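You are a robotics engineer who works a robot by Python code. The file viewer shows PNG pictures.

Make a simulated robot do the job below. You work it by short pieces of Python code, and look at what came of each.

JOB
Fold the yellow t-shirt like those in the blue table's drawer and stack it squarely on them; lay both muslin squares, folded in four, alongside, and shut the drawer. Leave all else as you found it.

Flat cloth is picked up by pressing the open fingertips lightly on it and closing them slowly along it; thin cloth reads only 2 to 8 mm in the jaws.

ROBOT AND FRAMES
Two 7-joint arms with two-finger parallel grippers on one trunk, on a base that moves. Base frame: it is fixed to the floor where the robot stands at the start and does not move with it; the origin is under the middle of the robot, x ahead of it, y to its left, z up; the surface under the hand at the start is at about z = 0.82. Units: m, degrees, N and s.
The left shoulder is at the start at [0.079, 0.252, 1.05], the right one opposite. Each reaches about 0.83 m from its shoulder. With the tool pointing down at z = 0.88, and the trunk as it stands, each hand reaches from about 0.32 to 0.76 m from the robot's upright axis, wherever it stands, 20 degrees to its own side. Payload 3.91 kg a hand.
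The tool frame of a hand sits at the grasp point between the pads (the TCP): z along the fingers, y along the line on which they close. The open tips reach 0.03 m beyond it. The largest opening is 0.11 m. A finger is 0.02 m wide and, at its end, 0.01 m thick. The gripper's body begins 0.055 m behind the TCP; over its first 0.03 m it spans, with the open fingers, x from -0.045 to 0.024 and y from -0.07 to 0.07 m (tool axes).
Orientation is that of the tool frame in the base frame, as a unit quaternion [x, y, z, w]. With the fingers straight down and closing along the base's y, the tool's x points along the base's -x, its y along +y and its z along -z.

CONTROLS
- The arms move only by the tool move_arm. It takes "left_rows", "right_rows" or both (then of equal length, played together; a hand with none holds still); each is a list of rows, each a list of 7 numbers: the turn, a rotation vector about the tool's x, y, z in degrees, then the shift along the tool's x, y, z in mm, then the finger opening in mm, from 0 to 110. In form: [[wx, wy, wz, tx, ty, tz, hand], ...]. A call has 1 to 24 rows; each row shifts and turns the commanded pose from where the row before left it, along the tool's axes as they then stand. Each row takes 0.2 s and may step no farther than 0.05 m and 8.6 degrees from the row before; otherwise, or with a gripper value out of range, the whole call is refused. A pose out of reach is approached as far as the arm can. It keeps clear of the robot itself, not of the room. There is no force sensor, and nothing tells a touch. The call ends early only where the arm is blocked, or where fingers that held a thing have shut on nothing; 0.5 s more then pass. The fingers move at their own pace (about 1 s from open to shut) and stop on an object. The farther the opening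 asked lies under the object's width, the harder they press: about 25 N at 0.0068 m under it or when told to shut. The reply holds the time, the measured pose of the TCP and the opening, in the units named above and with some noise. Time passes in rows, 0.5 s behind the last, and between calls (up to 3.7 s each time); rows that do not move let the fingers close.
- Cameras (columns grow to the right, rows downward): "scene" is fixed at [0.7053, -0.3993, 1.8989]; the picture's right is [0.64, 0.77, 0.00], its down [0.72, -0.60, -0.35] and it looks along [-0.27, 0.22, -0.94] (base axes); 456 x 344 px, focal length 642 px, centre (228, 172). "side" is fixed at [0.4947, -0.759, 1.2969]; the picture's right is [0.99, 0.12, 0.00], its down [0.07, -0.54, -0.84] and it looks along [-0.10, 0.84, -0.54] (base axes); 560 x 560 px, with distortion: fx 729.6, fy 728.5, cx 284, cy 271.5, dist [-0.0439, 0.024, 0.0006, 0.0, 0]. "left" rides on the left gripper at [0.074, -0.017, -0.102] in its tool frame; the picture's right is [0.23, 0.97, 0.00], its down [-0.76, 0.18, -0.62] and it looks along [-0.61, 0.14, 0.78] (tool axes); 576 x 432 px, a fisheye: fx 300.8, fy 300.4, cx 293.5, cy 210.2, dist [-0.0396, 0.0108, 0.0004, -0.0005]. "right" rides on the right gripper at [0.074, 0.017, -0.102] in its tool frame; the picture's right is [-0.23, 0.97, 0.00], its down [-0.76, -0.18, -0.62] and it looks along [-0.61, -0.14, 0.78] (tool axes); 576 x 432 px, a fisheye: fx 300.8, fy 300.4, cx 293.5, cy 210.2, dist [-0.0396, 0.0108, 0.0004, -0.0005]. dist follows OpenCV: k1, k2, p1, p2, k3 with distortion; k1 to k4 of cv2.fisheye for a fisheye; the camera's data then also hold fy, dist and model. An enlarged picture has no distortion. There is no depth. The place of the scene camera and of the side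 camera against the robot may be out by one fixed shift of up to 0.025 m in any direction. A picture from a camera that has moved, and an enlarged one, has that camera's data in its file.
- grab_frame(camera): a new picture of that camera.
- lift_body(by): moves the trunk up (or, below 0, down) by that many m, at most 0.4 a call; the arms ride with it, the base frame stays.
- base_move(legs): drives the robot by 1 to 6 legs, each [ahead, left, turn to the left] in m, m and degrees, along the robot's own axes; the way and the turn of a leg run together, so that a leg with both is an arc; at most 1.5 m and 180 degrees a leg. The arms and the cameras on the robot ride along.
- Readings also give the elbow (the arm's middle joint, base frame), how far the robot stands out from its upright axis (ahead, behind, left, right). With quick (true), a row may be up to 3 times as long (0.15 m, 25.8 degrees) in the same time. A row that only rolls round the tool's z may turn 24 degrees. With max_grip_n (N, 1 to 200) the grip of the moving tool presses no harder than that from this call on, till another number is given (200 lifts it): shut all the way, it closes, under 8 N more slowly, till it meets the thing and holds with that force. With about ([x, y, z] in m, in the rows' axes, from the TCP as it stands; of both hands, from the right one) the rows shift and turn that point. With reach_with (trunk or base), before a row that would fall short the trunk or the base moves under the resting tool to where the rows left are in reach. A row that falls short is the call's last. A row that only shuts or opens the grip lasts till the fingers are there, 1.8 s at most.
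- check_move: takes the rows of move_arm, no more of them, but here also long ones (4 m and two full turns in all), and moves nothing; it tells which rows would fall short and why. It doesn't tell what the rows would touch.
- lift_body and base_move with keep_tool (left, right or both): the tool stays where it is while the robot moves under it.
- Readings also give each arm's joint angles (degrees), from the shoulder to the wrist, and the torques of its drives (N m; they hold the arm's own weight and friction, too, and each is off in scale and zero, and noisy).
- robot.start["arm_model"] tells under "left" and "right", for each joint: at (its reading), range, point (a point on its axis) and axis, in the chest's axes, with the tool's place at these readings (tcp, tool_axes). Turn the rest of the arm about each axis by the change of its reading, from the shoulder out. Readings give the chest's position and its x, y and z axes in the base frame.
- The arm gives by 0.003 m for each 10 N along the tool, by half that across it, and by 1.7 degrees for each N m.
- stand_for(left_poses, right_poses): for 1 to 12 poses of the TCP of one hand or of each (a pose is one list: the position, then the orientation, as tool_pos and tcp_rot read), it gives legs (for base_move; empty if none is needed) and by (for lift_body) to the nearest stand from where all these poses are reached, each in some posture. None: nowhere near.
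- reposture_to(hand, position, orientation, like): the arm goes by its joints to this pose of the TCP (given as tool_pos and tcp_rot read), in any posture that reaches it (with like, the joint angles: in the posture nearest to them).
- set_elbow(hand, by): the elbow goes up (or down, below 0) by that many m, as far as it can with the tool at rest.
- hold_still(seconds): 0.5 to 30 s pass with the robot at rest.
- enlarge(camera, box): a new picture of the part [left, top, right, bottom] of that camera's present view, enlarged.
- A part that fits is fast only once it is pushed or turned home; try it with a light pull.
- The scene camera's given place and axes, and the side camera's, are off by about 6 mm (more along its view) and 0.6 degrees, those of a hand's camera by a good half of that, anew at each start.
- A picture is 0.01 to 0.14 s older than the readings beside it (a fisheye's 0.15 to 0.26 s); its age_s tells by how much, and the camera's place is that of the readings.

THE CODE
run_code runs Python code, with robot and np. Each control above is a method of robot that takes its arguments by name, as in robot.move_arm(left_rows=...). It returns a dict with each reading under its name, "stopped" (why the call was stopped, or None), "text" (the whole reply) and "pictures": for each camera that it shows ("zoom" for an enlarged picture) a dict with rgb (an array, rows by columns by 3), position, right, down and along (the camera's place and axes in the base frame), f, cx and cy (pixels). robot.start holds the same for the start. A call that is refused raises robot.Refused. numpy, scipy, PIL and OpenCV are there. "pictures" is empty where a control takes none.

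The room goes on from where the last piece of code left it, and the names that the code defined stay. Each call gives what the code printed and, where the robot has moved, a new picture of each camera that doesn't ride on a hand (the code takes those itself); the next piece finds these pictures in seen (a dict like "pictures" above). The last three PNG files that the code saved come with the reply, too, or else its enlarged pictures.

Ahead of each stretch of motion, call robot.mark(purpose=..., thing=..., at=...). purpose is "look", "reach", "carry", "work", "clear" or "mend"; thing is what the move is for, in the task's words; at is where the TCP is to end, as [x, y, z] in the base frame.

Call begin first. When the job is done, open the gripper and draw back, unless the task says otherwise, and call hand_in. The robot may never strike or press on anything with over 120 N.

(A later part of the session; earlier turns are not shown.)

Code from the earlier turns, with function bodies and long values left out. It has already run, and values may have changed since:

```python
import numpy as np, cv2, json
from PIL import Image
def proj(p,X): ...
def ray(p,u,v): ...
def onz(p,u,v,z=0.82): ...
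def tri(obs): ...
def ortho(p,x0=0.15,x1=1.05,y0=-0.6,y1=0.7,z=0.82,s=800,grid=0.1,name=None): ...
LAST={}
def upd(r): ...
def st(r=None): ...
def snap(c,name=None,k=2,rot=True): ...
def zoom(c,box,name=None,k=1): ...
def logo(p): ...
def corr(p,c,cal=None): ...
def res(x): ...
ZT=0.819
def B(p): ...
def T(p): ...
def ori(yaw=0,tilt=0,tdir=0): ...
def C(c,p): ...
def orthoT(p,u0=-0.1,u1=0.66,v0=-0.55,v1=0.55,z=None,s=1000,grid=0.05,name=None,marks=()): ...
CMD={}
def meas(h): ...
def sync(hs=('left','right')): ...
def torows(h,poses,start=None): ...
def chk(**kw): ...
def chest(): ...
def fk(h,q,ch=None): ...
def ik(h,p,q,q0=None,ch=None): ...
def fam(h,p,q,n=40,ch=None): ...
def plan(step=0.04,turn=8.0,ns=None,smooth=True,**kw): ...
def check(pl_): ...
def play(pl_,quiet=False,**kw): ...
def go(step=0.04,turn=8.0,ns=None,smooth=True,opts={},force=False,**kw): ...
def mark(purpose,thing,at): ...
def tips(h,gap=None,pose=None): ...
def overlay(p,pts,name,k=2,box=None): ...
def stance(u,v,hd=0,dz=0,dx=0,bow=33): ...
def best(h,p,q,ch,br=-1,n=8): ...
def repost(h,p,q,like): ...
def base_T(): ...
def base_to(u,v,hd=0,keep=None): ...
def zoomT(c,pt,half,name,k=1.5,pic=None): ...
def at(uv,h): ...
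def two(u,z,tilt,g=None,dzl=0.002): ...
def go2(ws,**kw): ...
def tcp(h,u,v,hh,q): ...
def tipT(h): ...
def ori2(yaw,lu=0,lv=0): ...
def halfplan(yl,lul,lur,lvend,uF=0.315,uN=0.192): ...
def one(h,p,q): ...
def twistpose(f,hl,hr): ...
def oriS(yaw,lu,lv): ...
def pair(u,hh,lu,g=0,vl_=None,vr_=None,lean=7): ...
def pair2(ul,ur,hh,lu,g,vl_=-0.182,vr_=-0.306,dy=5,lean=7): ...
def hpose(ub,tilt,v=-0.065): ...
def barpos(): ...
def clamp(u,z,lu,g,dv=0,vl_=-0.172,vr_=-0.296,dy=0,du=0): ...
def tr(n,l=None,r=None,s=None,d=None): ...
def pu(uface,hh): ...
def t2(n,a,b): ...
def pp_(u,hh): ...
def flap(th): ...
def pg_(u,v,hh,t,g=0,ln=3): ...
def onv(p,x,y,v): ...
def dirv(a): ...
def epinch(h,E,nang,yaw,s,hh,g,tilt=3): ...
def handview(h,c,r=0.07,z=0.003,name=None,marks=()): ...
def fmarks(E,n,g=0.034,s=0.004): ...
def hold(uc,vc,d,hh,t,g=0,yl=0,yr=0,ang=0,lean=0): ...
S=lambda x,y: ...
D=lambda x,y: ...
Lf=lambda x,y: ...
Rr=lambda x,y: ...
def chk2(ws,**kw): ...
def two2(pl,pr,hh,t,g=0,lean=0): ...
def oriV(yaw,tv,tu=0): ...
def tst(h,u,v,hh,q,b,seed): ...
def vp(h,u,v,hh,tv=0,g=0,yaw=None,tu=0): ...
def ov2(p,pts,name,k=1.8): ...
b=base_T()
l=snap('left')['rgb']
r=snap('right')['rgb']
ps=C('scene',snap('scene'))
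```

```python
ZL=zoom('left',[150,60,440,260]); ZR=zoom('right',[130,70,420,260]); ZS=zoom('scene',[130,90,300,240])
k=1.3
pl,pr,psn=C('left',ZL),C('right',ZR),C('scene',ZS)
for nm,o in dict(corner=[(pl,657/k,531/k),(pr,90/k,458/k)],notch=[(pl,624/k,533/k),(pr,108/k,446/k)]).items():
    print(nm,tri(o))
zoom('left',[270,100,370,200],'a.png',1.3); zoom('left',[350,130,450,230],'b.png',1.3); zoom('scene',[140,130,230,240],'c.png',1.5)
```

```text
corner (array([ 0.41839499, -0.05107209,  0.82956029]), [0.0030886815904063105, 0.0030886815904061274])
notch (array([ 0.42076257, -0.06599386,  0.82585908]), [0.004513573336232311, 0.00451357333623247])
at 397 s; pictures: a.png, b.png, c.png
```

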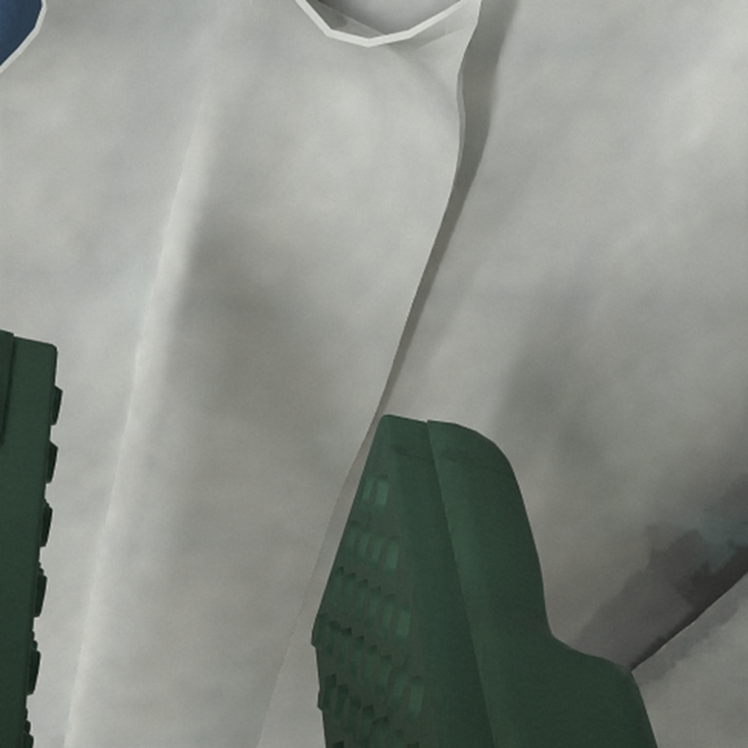

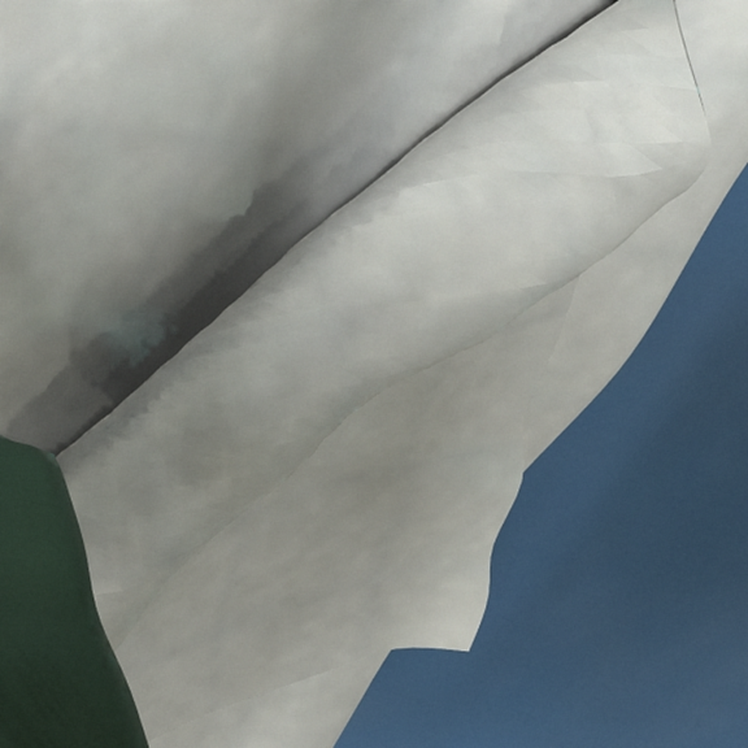

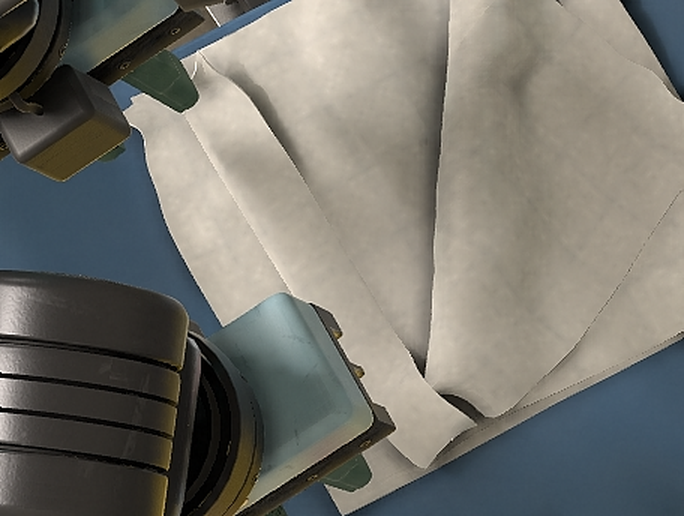

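```python
mark('mend','white muslin square: turned-back hem',vp('left',0.04,-0.345,0.005,-3)[0])
ok=go(step=[0.025,0.012],left=[vp('left',0.04,-0.268,0.028,0,60),vp('left',0.04,-0.267,0.0055,-3,60)])
z=zoom('left',[200,60,440,240],'a.png',1.3)
print(tipT('left'))
```

```text
left at [ 0.0396 -0.2664  0.8598] err mm [-0.4 -1.  -0.5] deg 0.3 gap 0.0598 q [102.0, 9.0, -95.0, 100.0, 76.0, -83.0, 93.0] elb [0.02 0.05 1.08]
[ 0.03973391 -0.26789074  0.00503748]
at 398 s; pictures: scene, side, a.png
```

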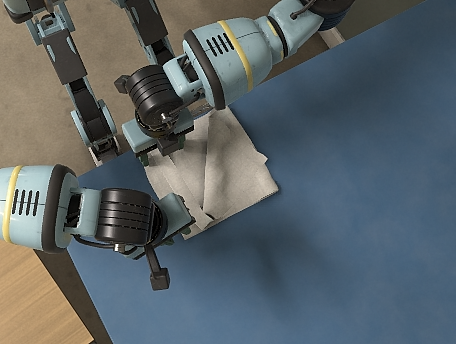

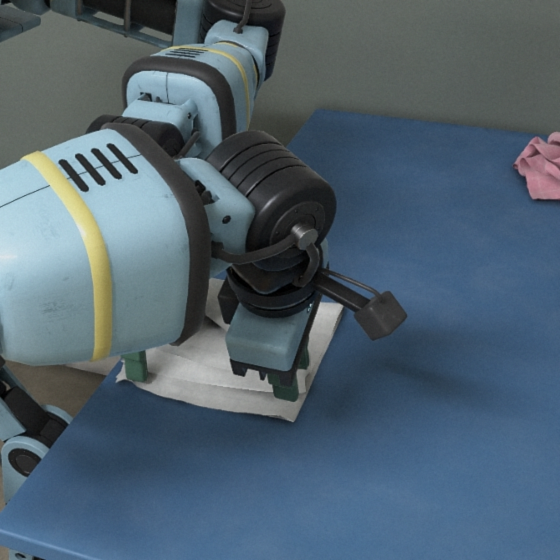

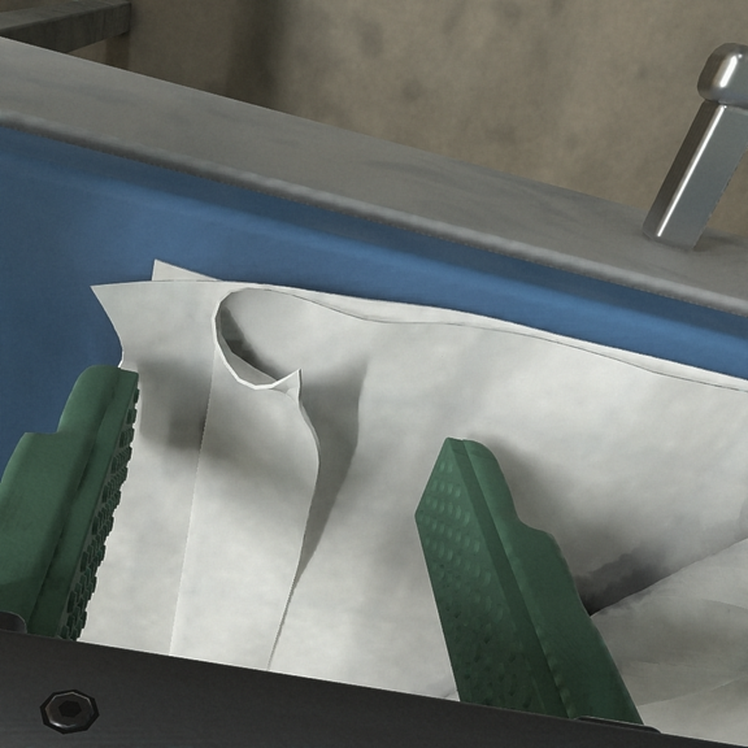

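```python
go(step=0.012,left=[vp('left',0.038,-0.305,0.0052,-3,60)])
z=zoom('left',[200,60,440,240],'a.png',1.2)
go(step=0.012,left=[vp('left',0.038,-0.340,0.0058,-3,60)])
z=zoom('left',[200,60,440,240],'b.png',1.2)
zoom('scene',[130,90,300,240],'c.png',1.5)
```

```text
left at [ 0.0383 -0.3056  0.8602] err mm [ 0.3 -2.2  0.2] deg 0.3 gap 0.0598 q [102.0, 2.0, -94.0, 94.0, 76.0, -84.0, 93.0] elb [0.02 0.01 1.08]
left at [ 0.0378 -0.3396  0.8601] err mm [-0.2 -1.1 -0.5] deg 0.1 gap 0.0598 q [102.0, -4.0, -94.0, 87.0, 77.0, -83.0, 92.0] elb [ 0.02 -0.02  1.08]
at 400 s; pictures: scene, side, a.png, b.png, c.png
```

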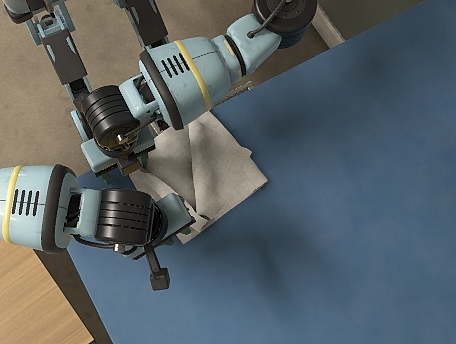

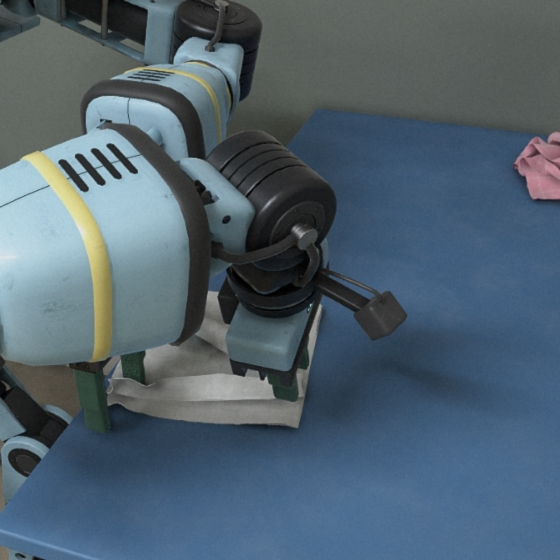

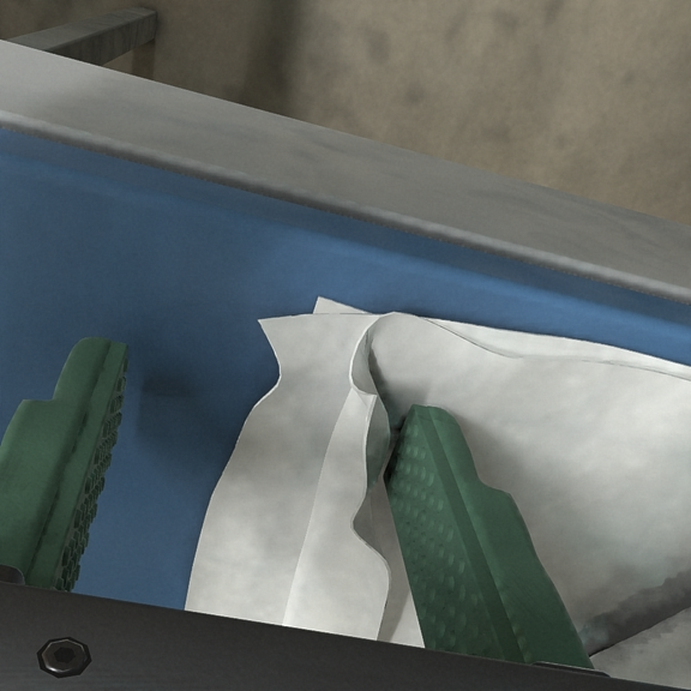

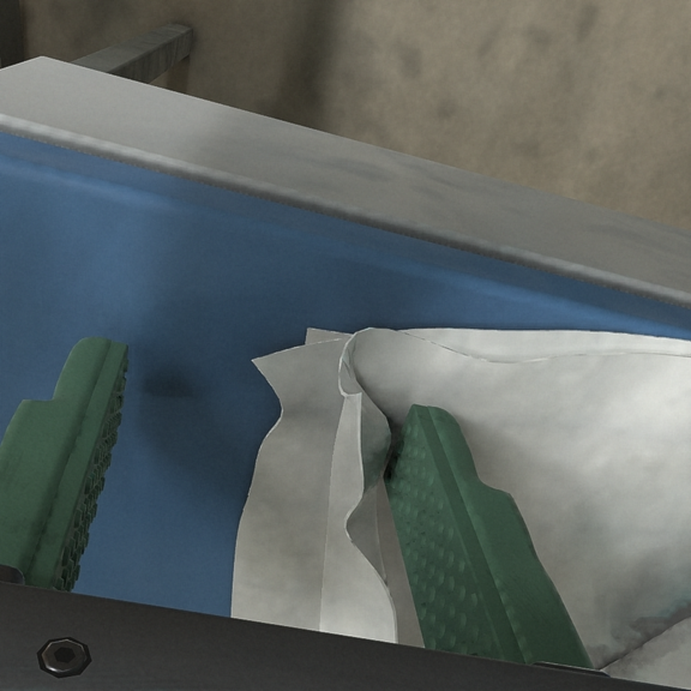

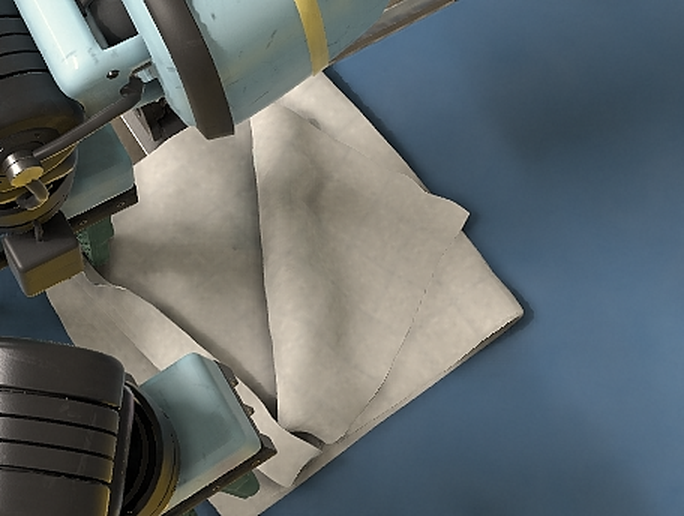

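```python
a=handview('left',(0.04,-0.31),r=0.08,z=0.003); b=handview('right',(0.17,-0.27),r=0.08,z=0.003)
Image.fromarray(np.hstack([a,b])).save('b.png')
orthoT(C('scene',snap('scene')),-0.05,0.3,-0.45,0.05,s=1800,name='a.png')
zoom('side',[60,320,330,450],'c.png',1.8)
print(tipT('left'),tipT('right'))
```

```text
[ 0.03778935 -0.34113632  0.00534107] [ 0.19941597 -0.31601111  0.06515464]
at 400 s; pictures: b.png, a.png, c.png
```

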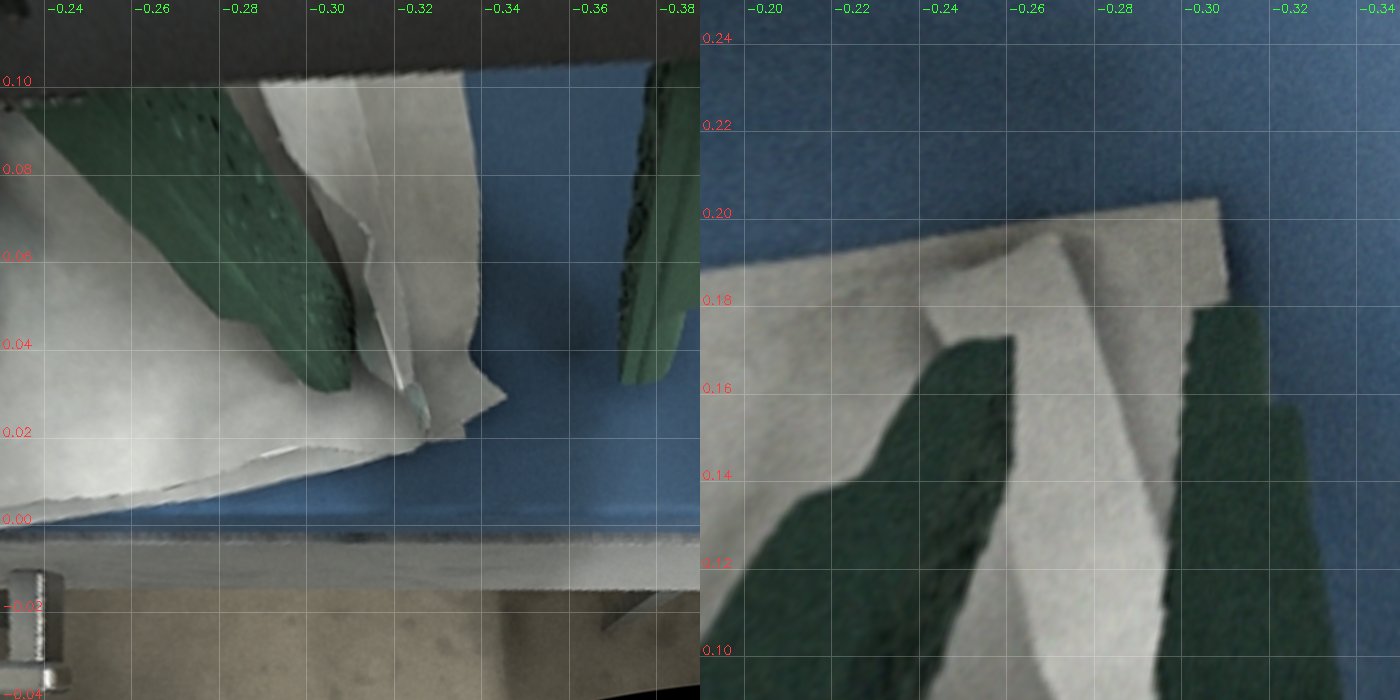

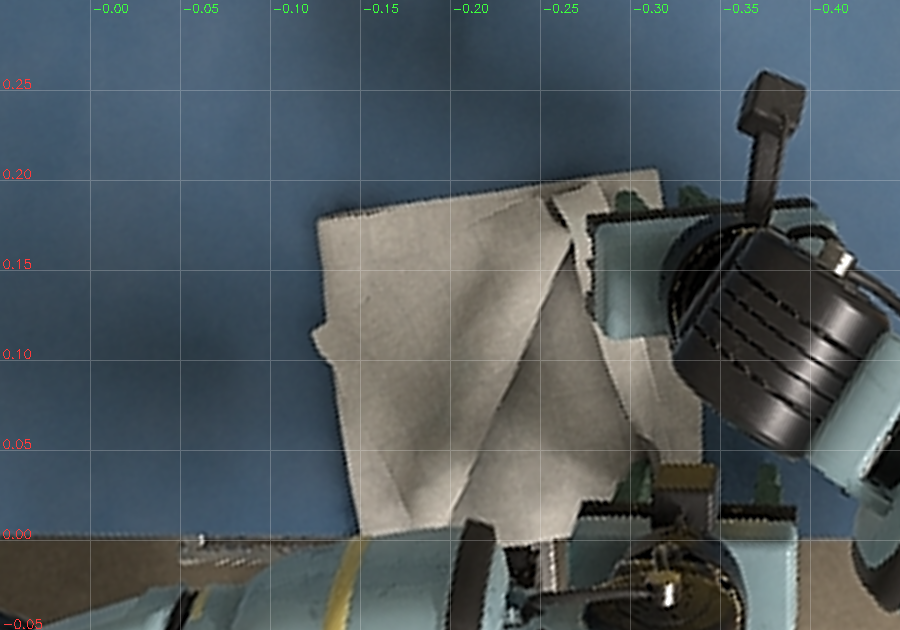

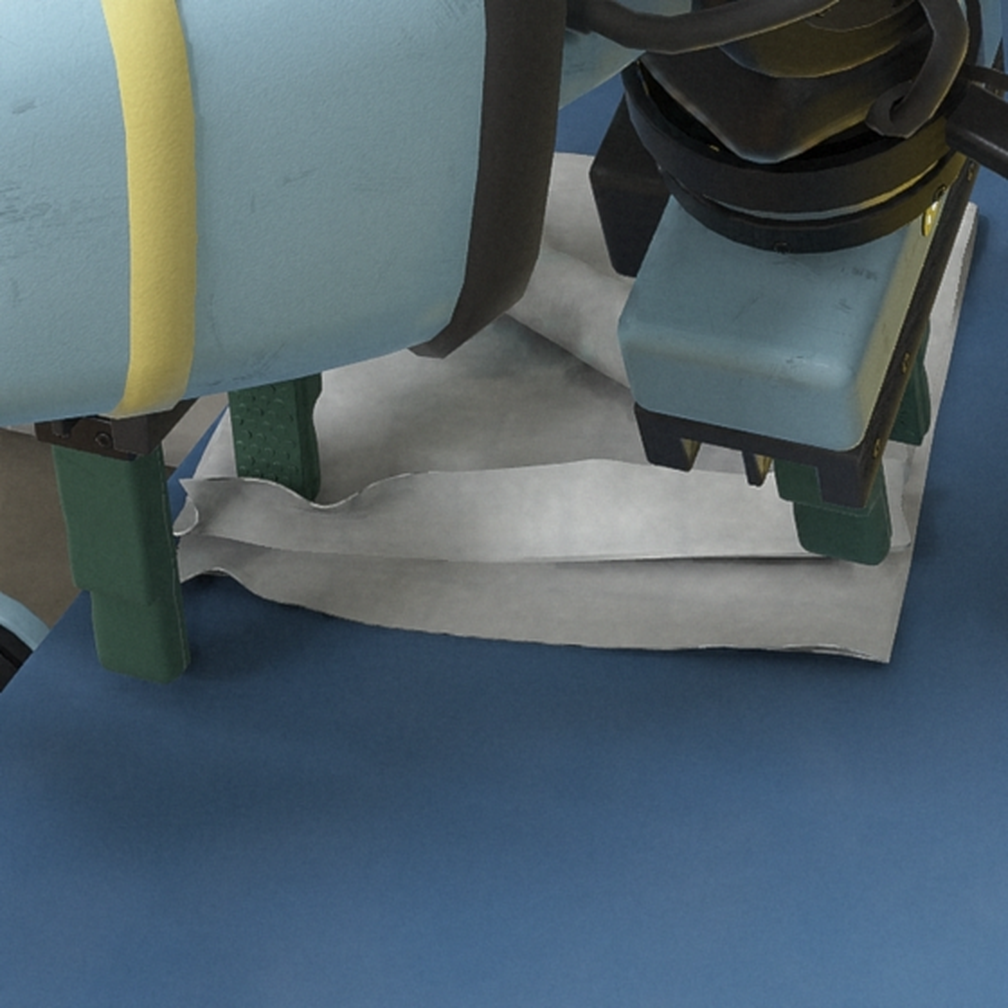

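```python
mark('mend','white muslin square: turned-back hem',vp('right',0.185,-0.312,0.0015,-4)[0])
go(step=[0.025,0.012],left=[vp('left',0.039,-0.338,0.010,-3,60),vp('left',0.040,-0.339,0.0135,-3,60)],right=[vp('right',0.187,-0.313,0.025,0,22),vp('right',0.185,-0.312,0.0012,-4,22)])
go(step=0.01,left=[vp('left',0.041,-0.362,0.013,-3,60)])
zoom('side',[60,320,330,450],'c.png',1.6); z=zoom('left',[200,60,440,240],'b.png',1.2)
```

```text
left at [ 0.0397 -0.3385  0.8686] err mm [-0.3 -1.1  0.3] deg 0.1 gap 0.0598 q [103.0, -4.0, -93.0, 88.0, 78.0, -84.0, 92.0] elb [ 0.02 -0.02  1.08]
right at [ 0.1853 -0.3106  0.8555] err mm [ 0.3 -0.7  2.7] deg 0.4 gap 0.0227 q [109.0, 18.0, -99.0, 80.0, 84.0, -81.0, -117.0] elb [ 0.02 -0.55  1.11]
left at [ 0.0404 -0.3618  0.8677] err mm [-0.6 -1.3 -0.1] deg 0.1 gap 0.0598 q [102.0, -8.0, -93.0, 82.0, 78.0, -84.0, 91.0] elb [ 0.02 -0.05  1.08]
at 403 s; pictures: scene, side, c.png, b.png
```

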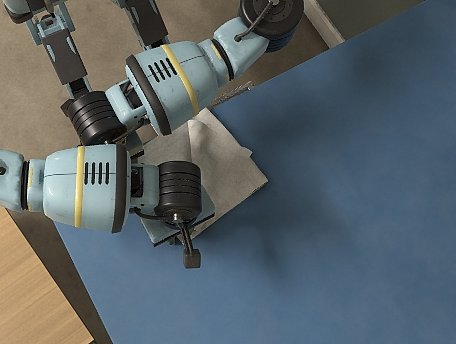

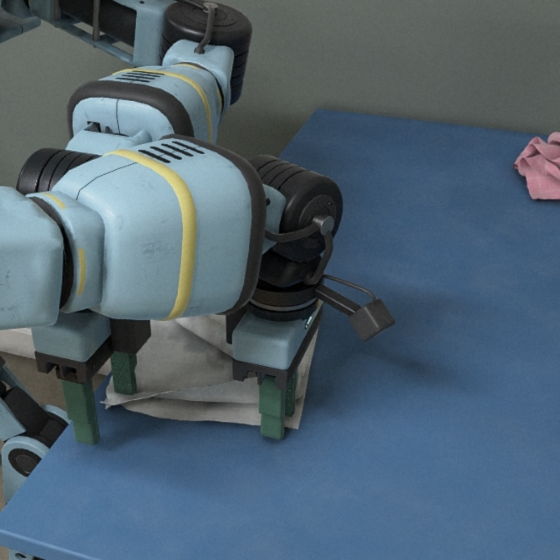

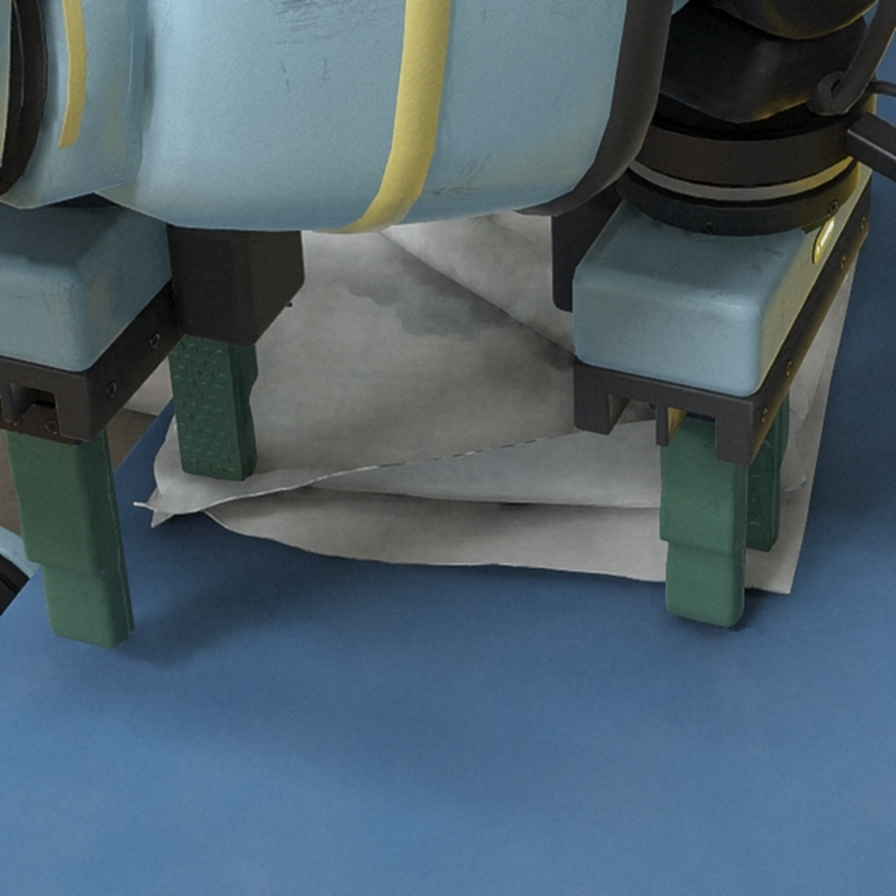

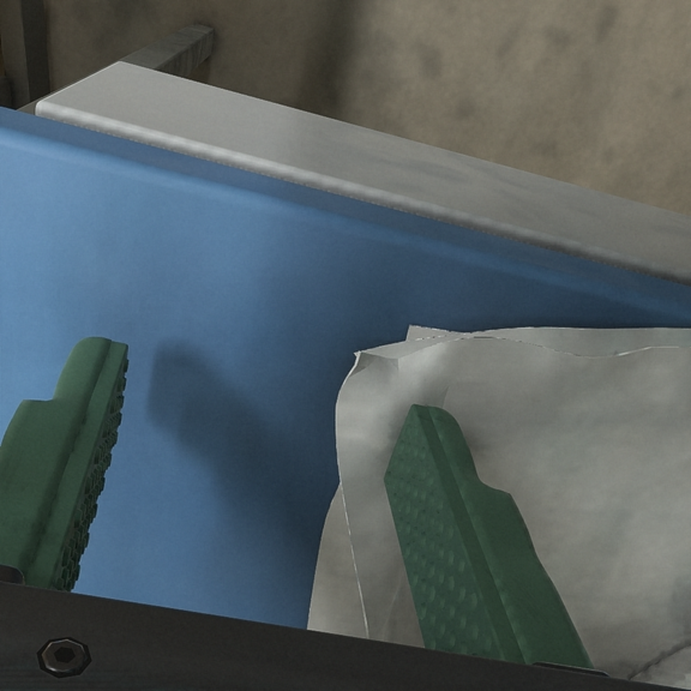

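```python
mark('mend','white muslin square: turned-back hem',vp('right',0.178,-0.325,0.003,-3)[0])
go(step=[0.012,0.025,0.012],left=[vp('left',0.041,-0.361,0.002,-3,60),vp('left',0.041,-0.361,0.0012,-3,60),(None,None,None)],
   right=[vp('right',0.184,-0.308,0.028,-3,30),vp('right',0.176,-0.252,0.028,-3,50),vp('right',0.176,-0.251,0.0115,-3,50)])
zoom('right',[170,60,410,240],'a.png',1.2)
go(step=0.012,right=[vp('right',0.177,-0.29,0.012,-3,50)])
zoom('right',[170,60,410,240],'b.png',1.2); zoom('side',[60,320,330,450],'c.png',1.6)
```

```text
left at [ 0.0412 -0.3608  0.8568] err mm [ 0.2 -1.4  0.8] deg 0.1 gap 0.0598 q [101.0, -8.0, -94.0, 82.0, 77.0, -83.0, 91.0] elb [ 0.02 -0.05  1.07]
right at [ 0.1752 -0.2505  0.8634] err mm [-0.8 -1.1  0.2] deg 0.1 gap 0.0497 q [112.0, 10.0, -104.0, 77.0, 89.0, -78.0, -113.0] elb [ 0.03 -0.5   1.13]
right at [ 0.1771 -0.289   0.8638] err mm [ 0.1 -0.6  0.1] deg 0.2 gap 0.0497 q [112.0, 16.0, -104.0, 81.0, 88.0, -78.0, -114.0] elb [ 0.03 -0.54  1.13]
at 407 s; pictures: scene, side, a.png, b.png, c.png
```

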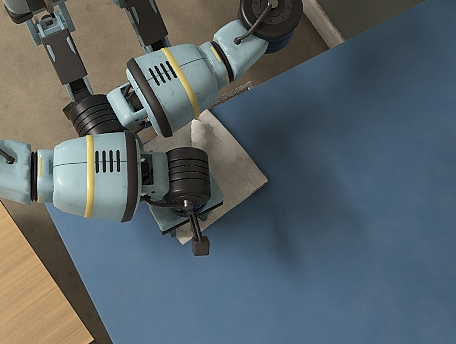

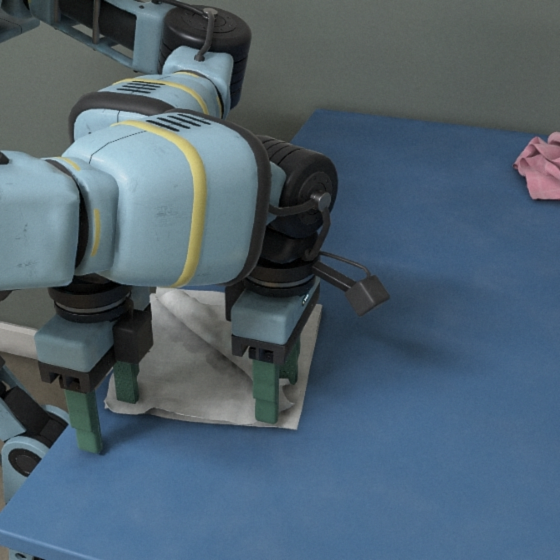

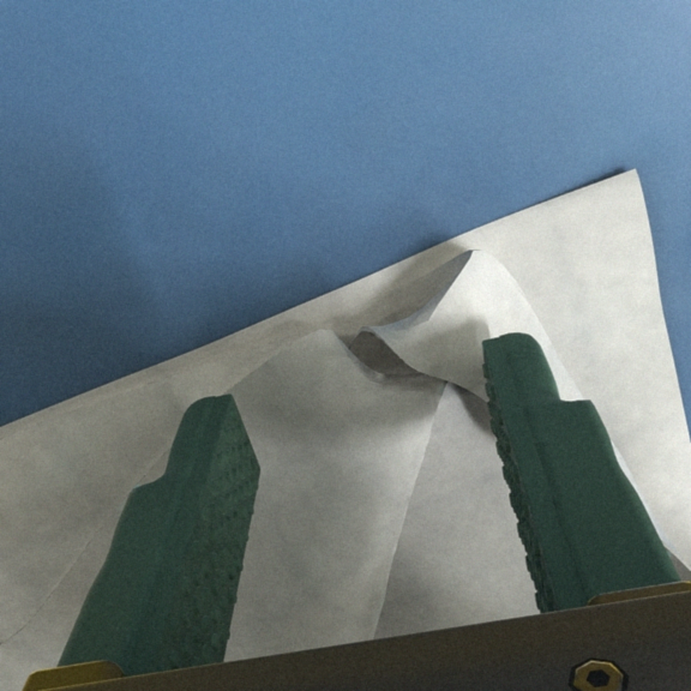

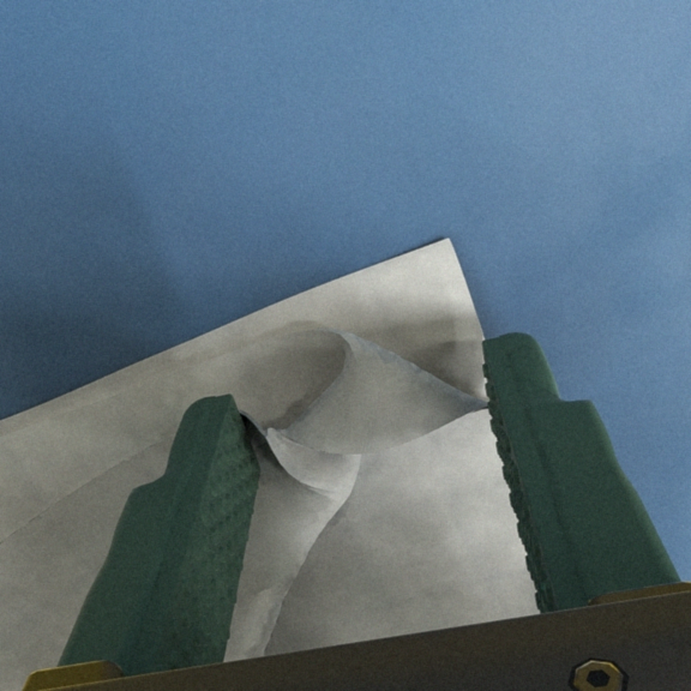

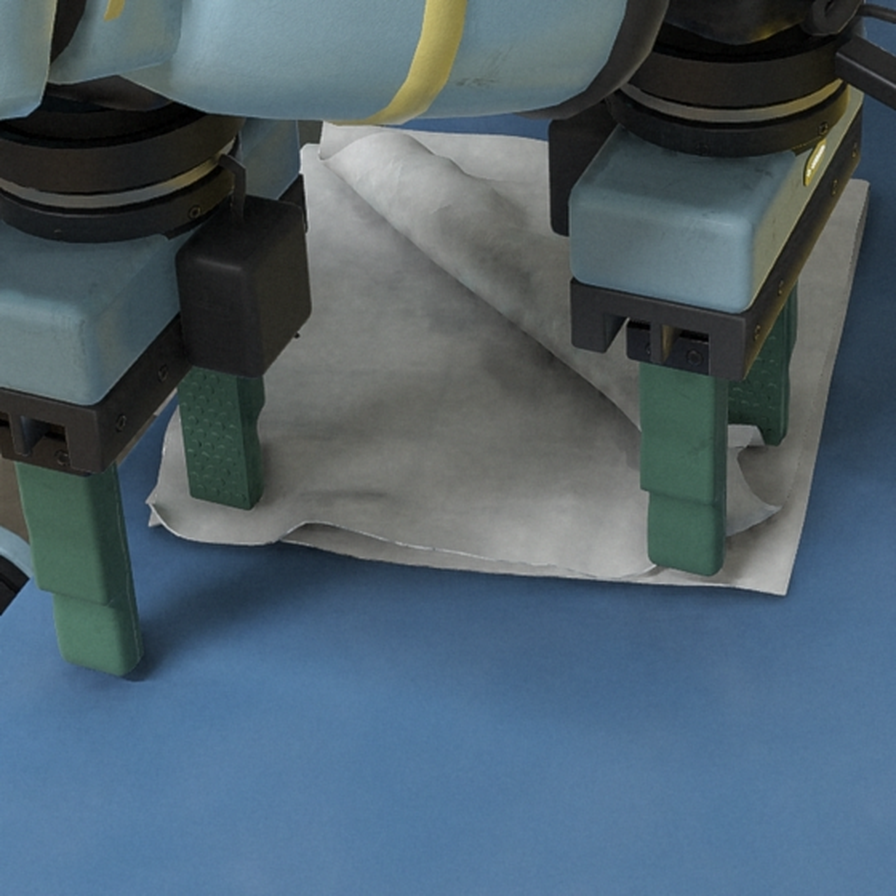

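```python
mark('mend','white muslin square: folded-back corner',vp('left',0.105,-0.135,0.03,0)[0])
go(step=[0.015,0.04,0.035],left=[vp('left',0.041,-0.358,0.025,-3,56),vp('left',0.07,-0.25,0.05,0,44),vp('left',0.105,-0.135,0.04,0,36,-15)],
   right=[vp('right',0.18,-0.295,0.035,0,50),vp('right',0.20,-0.36,0.08,4,44),vp('right',0.20,-0.40,0.09,5,40)])
orthoT(C('scene',snap('scene')),-0.05,0.3,-0.45,0.05,s=1800,name='a.png')
a=handview('left',(0.10,-0.16),r=0.08,z=0.005,name='b.png'); zoom('left',[170,60,410,240],'c.png',1.3)
```

```text
left at [ 0.1038 -0.1363  0.8945] err mm [-1.2 -1.3 -0.3] deg 0.1 gap 0.0356 q [106.0, 27.0, -91.0, 104.0, 81.0, -87.0, 62.0] elb [0.01 0.16 1.11]
right at [ 0.1998 -0.404   0.941 ] err mm [-0.2 -1.4 -0.6] deg 0.3 gap 0.0396 q [118.0, 35.0, -98.0, 88.0, 95.0, -80.0, -129.0] elb [-0.01 -0.64  1.16]
at 409 s; pictures: scene, side, a.png, b.png, c.png
```

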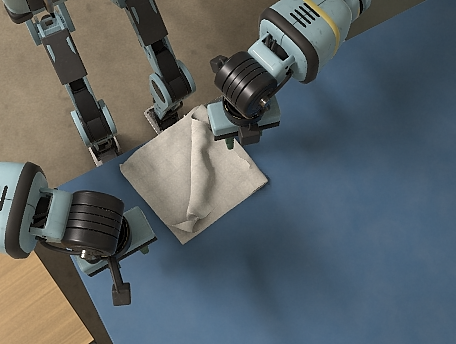

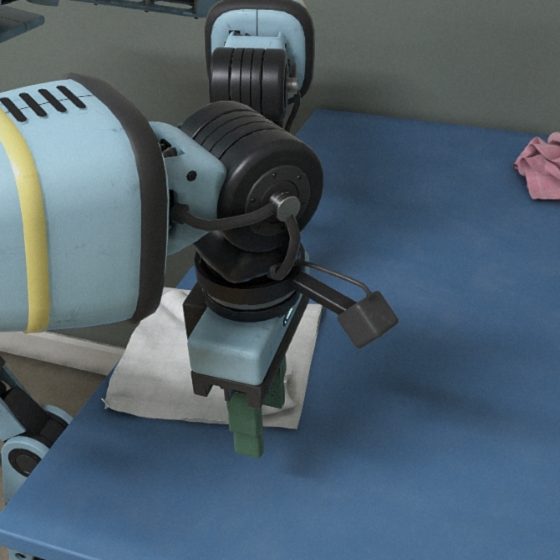

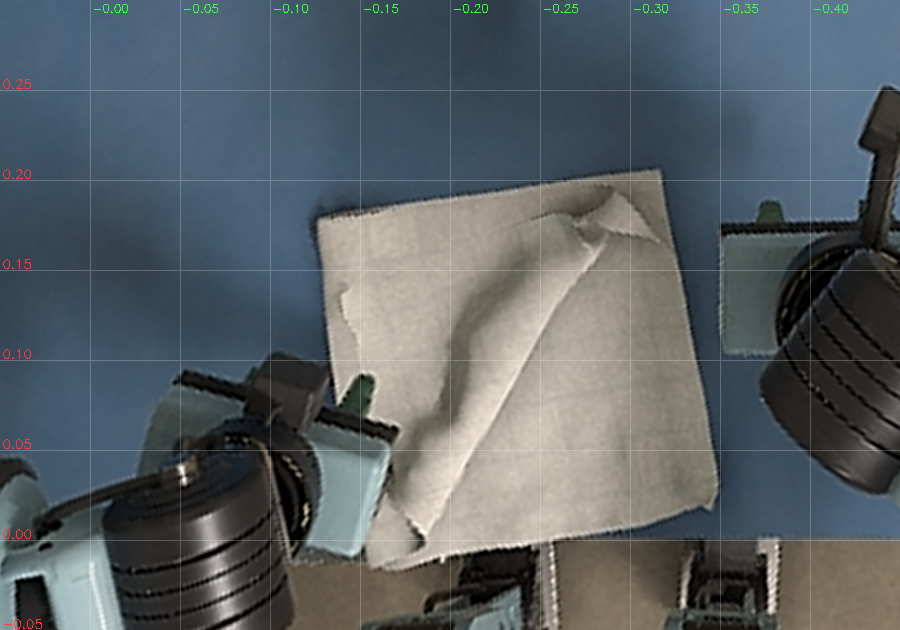

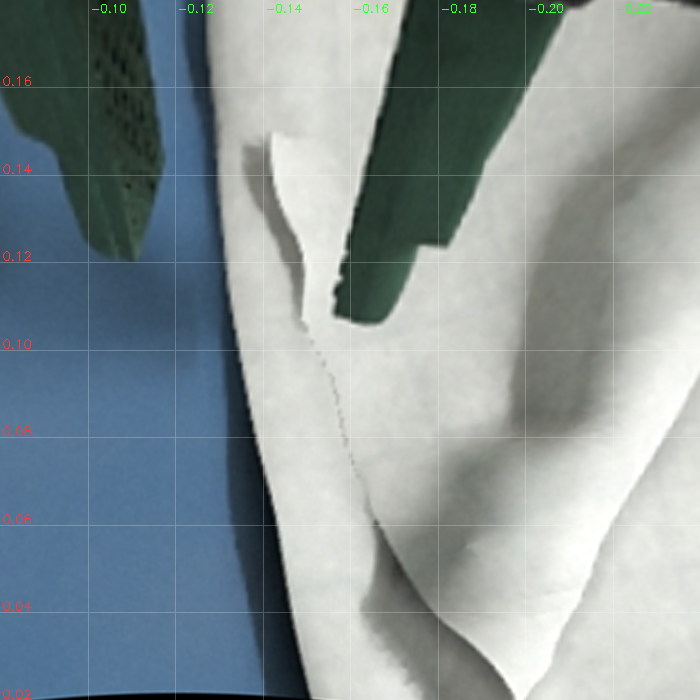

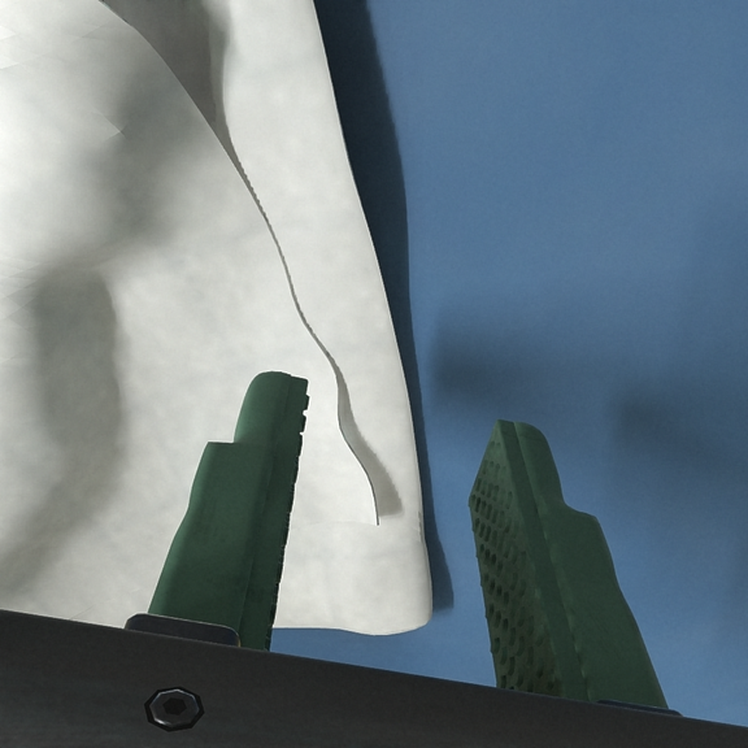

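```python
ZL=zoom('left',[250,130,340,220],'a.png',1.3); ZS=zoom('scene',[220,130,280,190],'b.png',2); ZR=zoom('right',[60,90,220,250],'c.png',1.3)
```

```text
at 409 s; pictures: a.png, b.png, c.png
```

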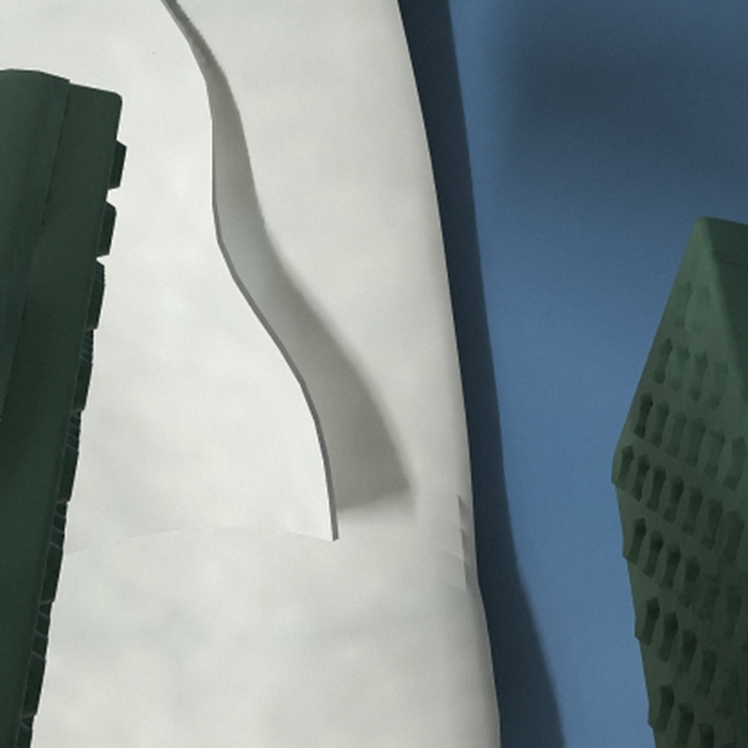

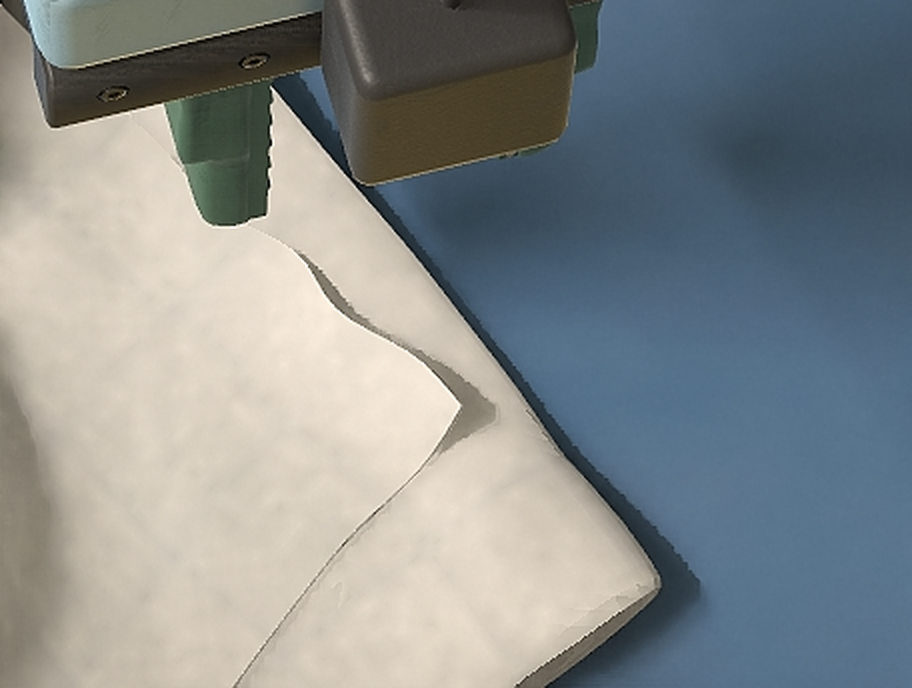

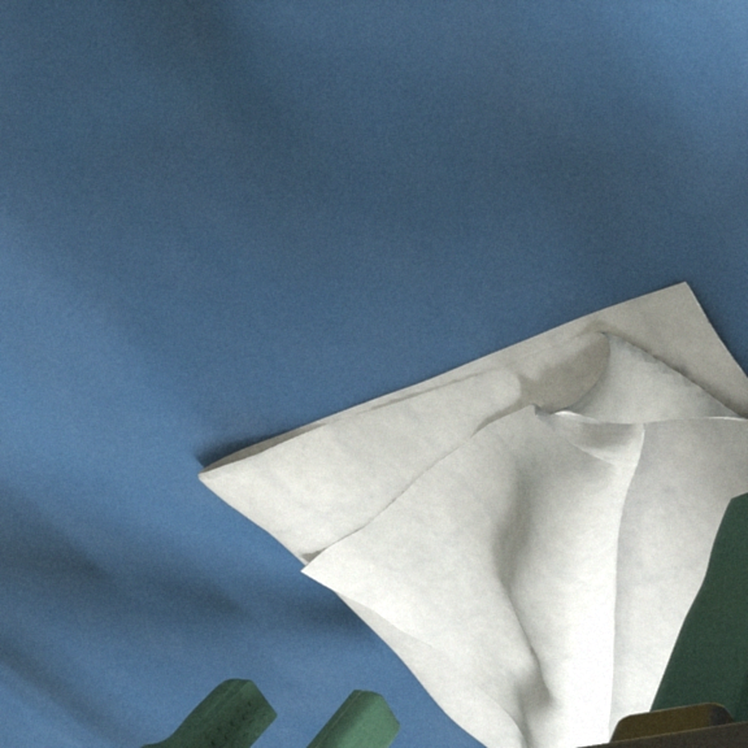

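```python
pl,psn,pr=C('left',ZL),C('scene',ZS),C('right',ZR)
oL,oS,oR=(pl,335/1.3,540/1.3),(psn,461/2,404/2),(pr,301/1.3,571/1.3)
for o in([oL,oS],[oL,oR],[oS,oR],[oL,oS,oR]):
    X,e=tri(o); print(T(X).round(4),(T(X)[2]-ZT).round(4),np.round(e,4))
for z in(0.005,0.01,0.015): print(z,T(onz(*oL,ZT+z)).round(4))
oL,oS,oR=None,(psn,660/2,583/2),(pr,199/1.3,474/1.3)
X,e=tri([oS,oR]); print('far-left corner',T(X).round(4),e)
print(tst('left',0.035,-0.32,0.015,ori(-30,28,60),base_T(),LAST['left_joint angles']))
```

```text
[ 0.1412 -0.1417  0.8364] 0.0174 [0.0008 0.0008]
[ 0.1405 -0.1405  0.8386] 0.0196 [0.0006 0.0006]
[ 0.1425 -0.1436  0.8413] 0.0223 [0. 0.]
[ 0.141  -0.1415  0.8384] 0.0194 [0.001  0.0015 0.0012]
0.005 [ 0.15   -0.1414  0.824 ]
0.01 [ 0.1466 -0.1412  0.829 ]
0.015 [ 0.1431 -0.141   0.834 ]
far-left corner [ 0.1811 -0.1304  0.8349] [0.0004594850769878964, 0.00045948507698781584]
(np.float64(0.0), [108, -20, -104, 77, 75, -104, 68], [-0.01, -0.11, 1.1])
at 409 s; pictures: none, as the robot has not moved
```

```python
K=np.array([0.141,-0.141])
go(step=[0.02,0.01],left=[epinch('left',K,-120,-30,0.007,0.032,32,0),epinch('left',K,-120,-30,0.007,0.010,32,0)])
zoom('left',[230,100,370,220],'a.png',1.3); zoom('right',[70,150,190,250],'b.png',1.3)
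```

```text
left at [ 0.1372 -0.1487  0.8648] err mm [-0.3 -1.6  0. ] deg 0.2 gap 0.0317 q [106.0, 23.0, -94.0, 94.0, 80.0, -83.0, 42.0] elb [0.01 0.13 1.1 ]
at 411 s; pictures: scene, side, a.png, b.png
```

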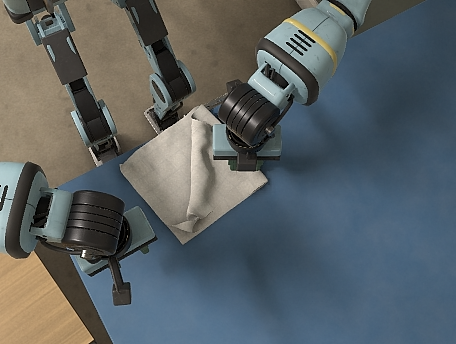

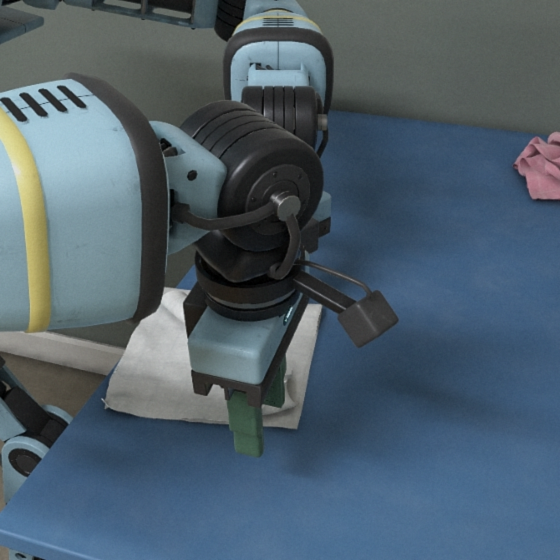

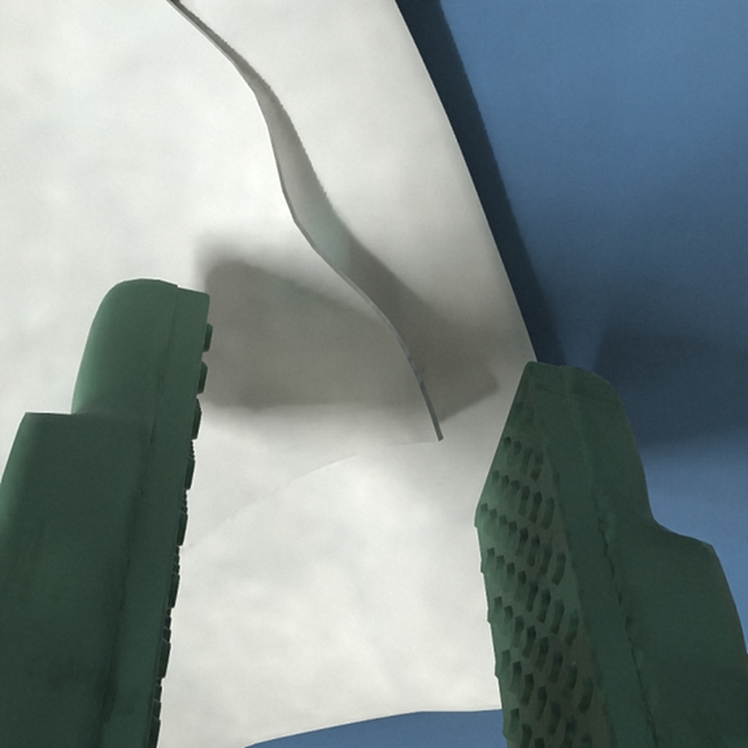

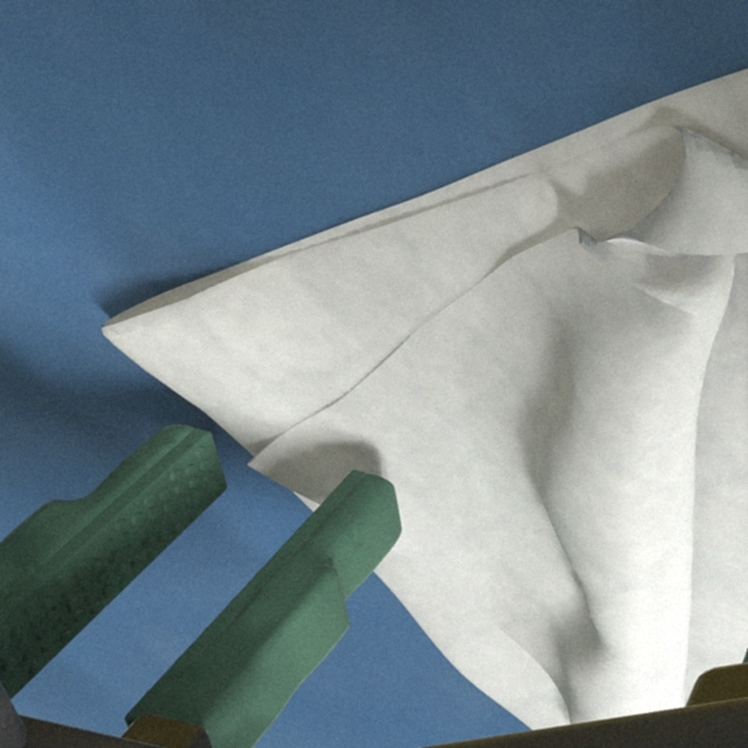

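```python
go(step=0.004,left=[epinch('left',K,-120,-30,0.007,0.0052,32,2)])
go(step=0.006,ns=[4],smooth=False,left=[epinch('left',K,-120,-30,0.015,0.0052,16,2)])
zoom('left',[230,100,370,220],'a.png',1.3); zoom('right',[70,150,190,250],'b.png',1.3)
```

```text
left at [ 0.1377 -0.1474  0.8602] err mm [-0.3 -1.3  0.2] deg 0.3 gap 0.0317 q [105.0, 24.0, -93.0, 93.0, 81.0, -82.0, 40.0] elb [0.01 0.14 1.09]
left at [ 0.1339 -0.1542  0.8602] err mm [-0.1 -1.1  0.2] deg 0.2 gap 0.0155 q [104.0, 23.0, -93.0, 93.0, 81.0, -82.0, 42.0] elb [0.01 0.13 1.09]
at 413 s; pictures: scene, side, a.png, b.png
```

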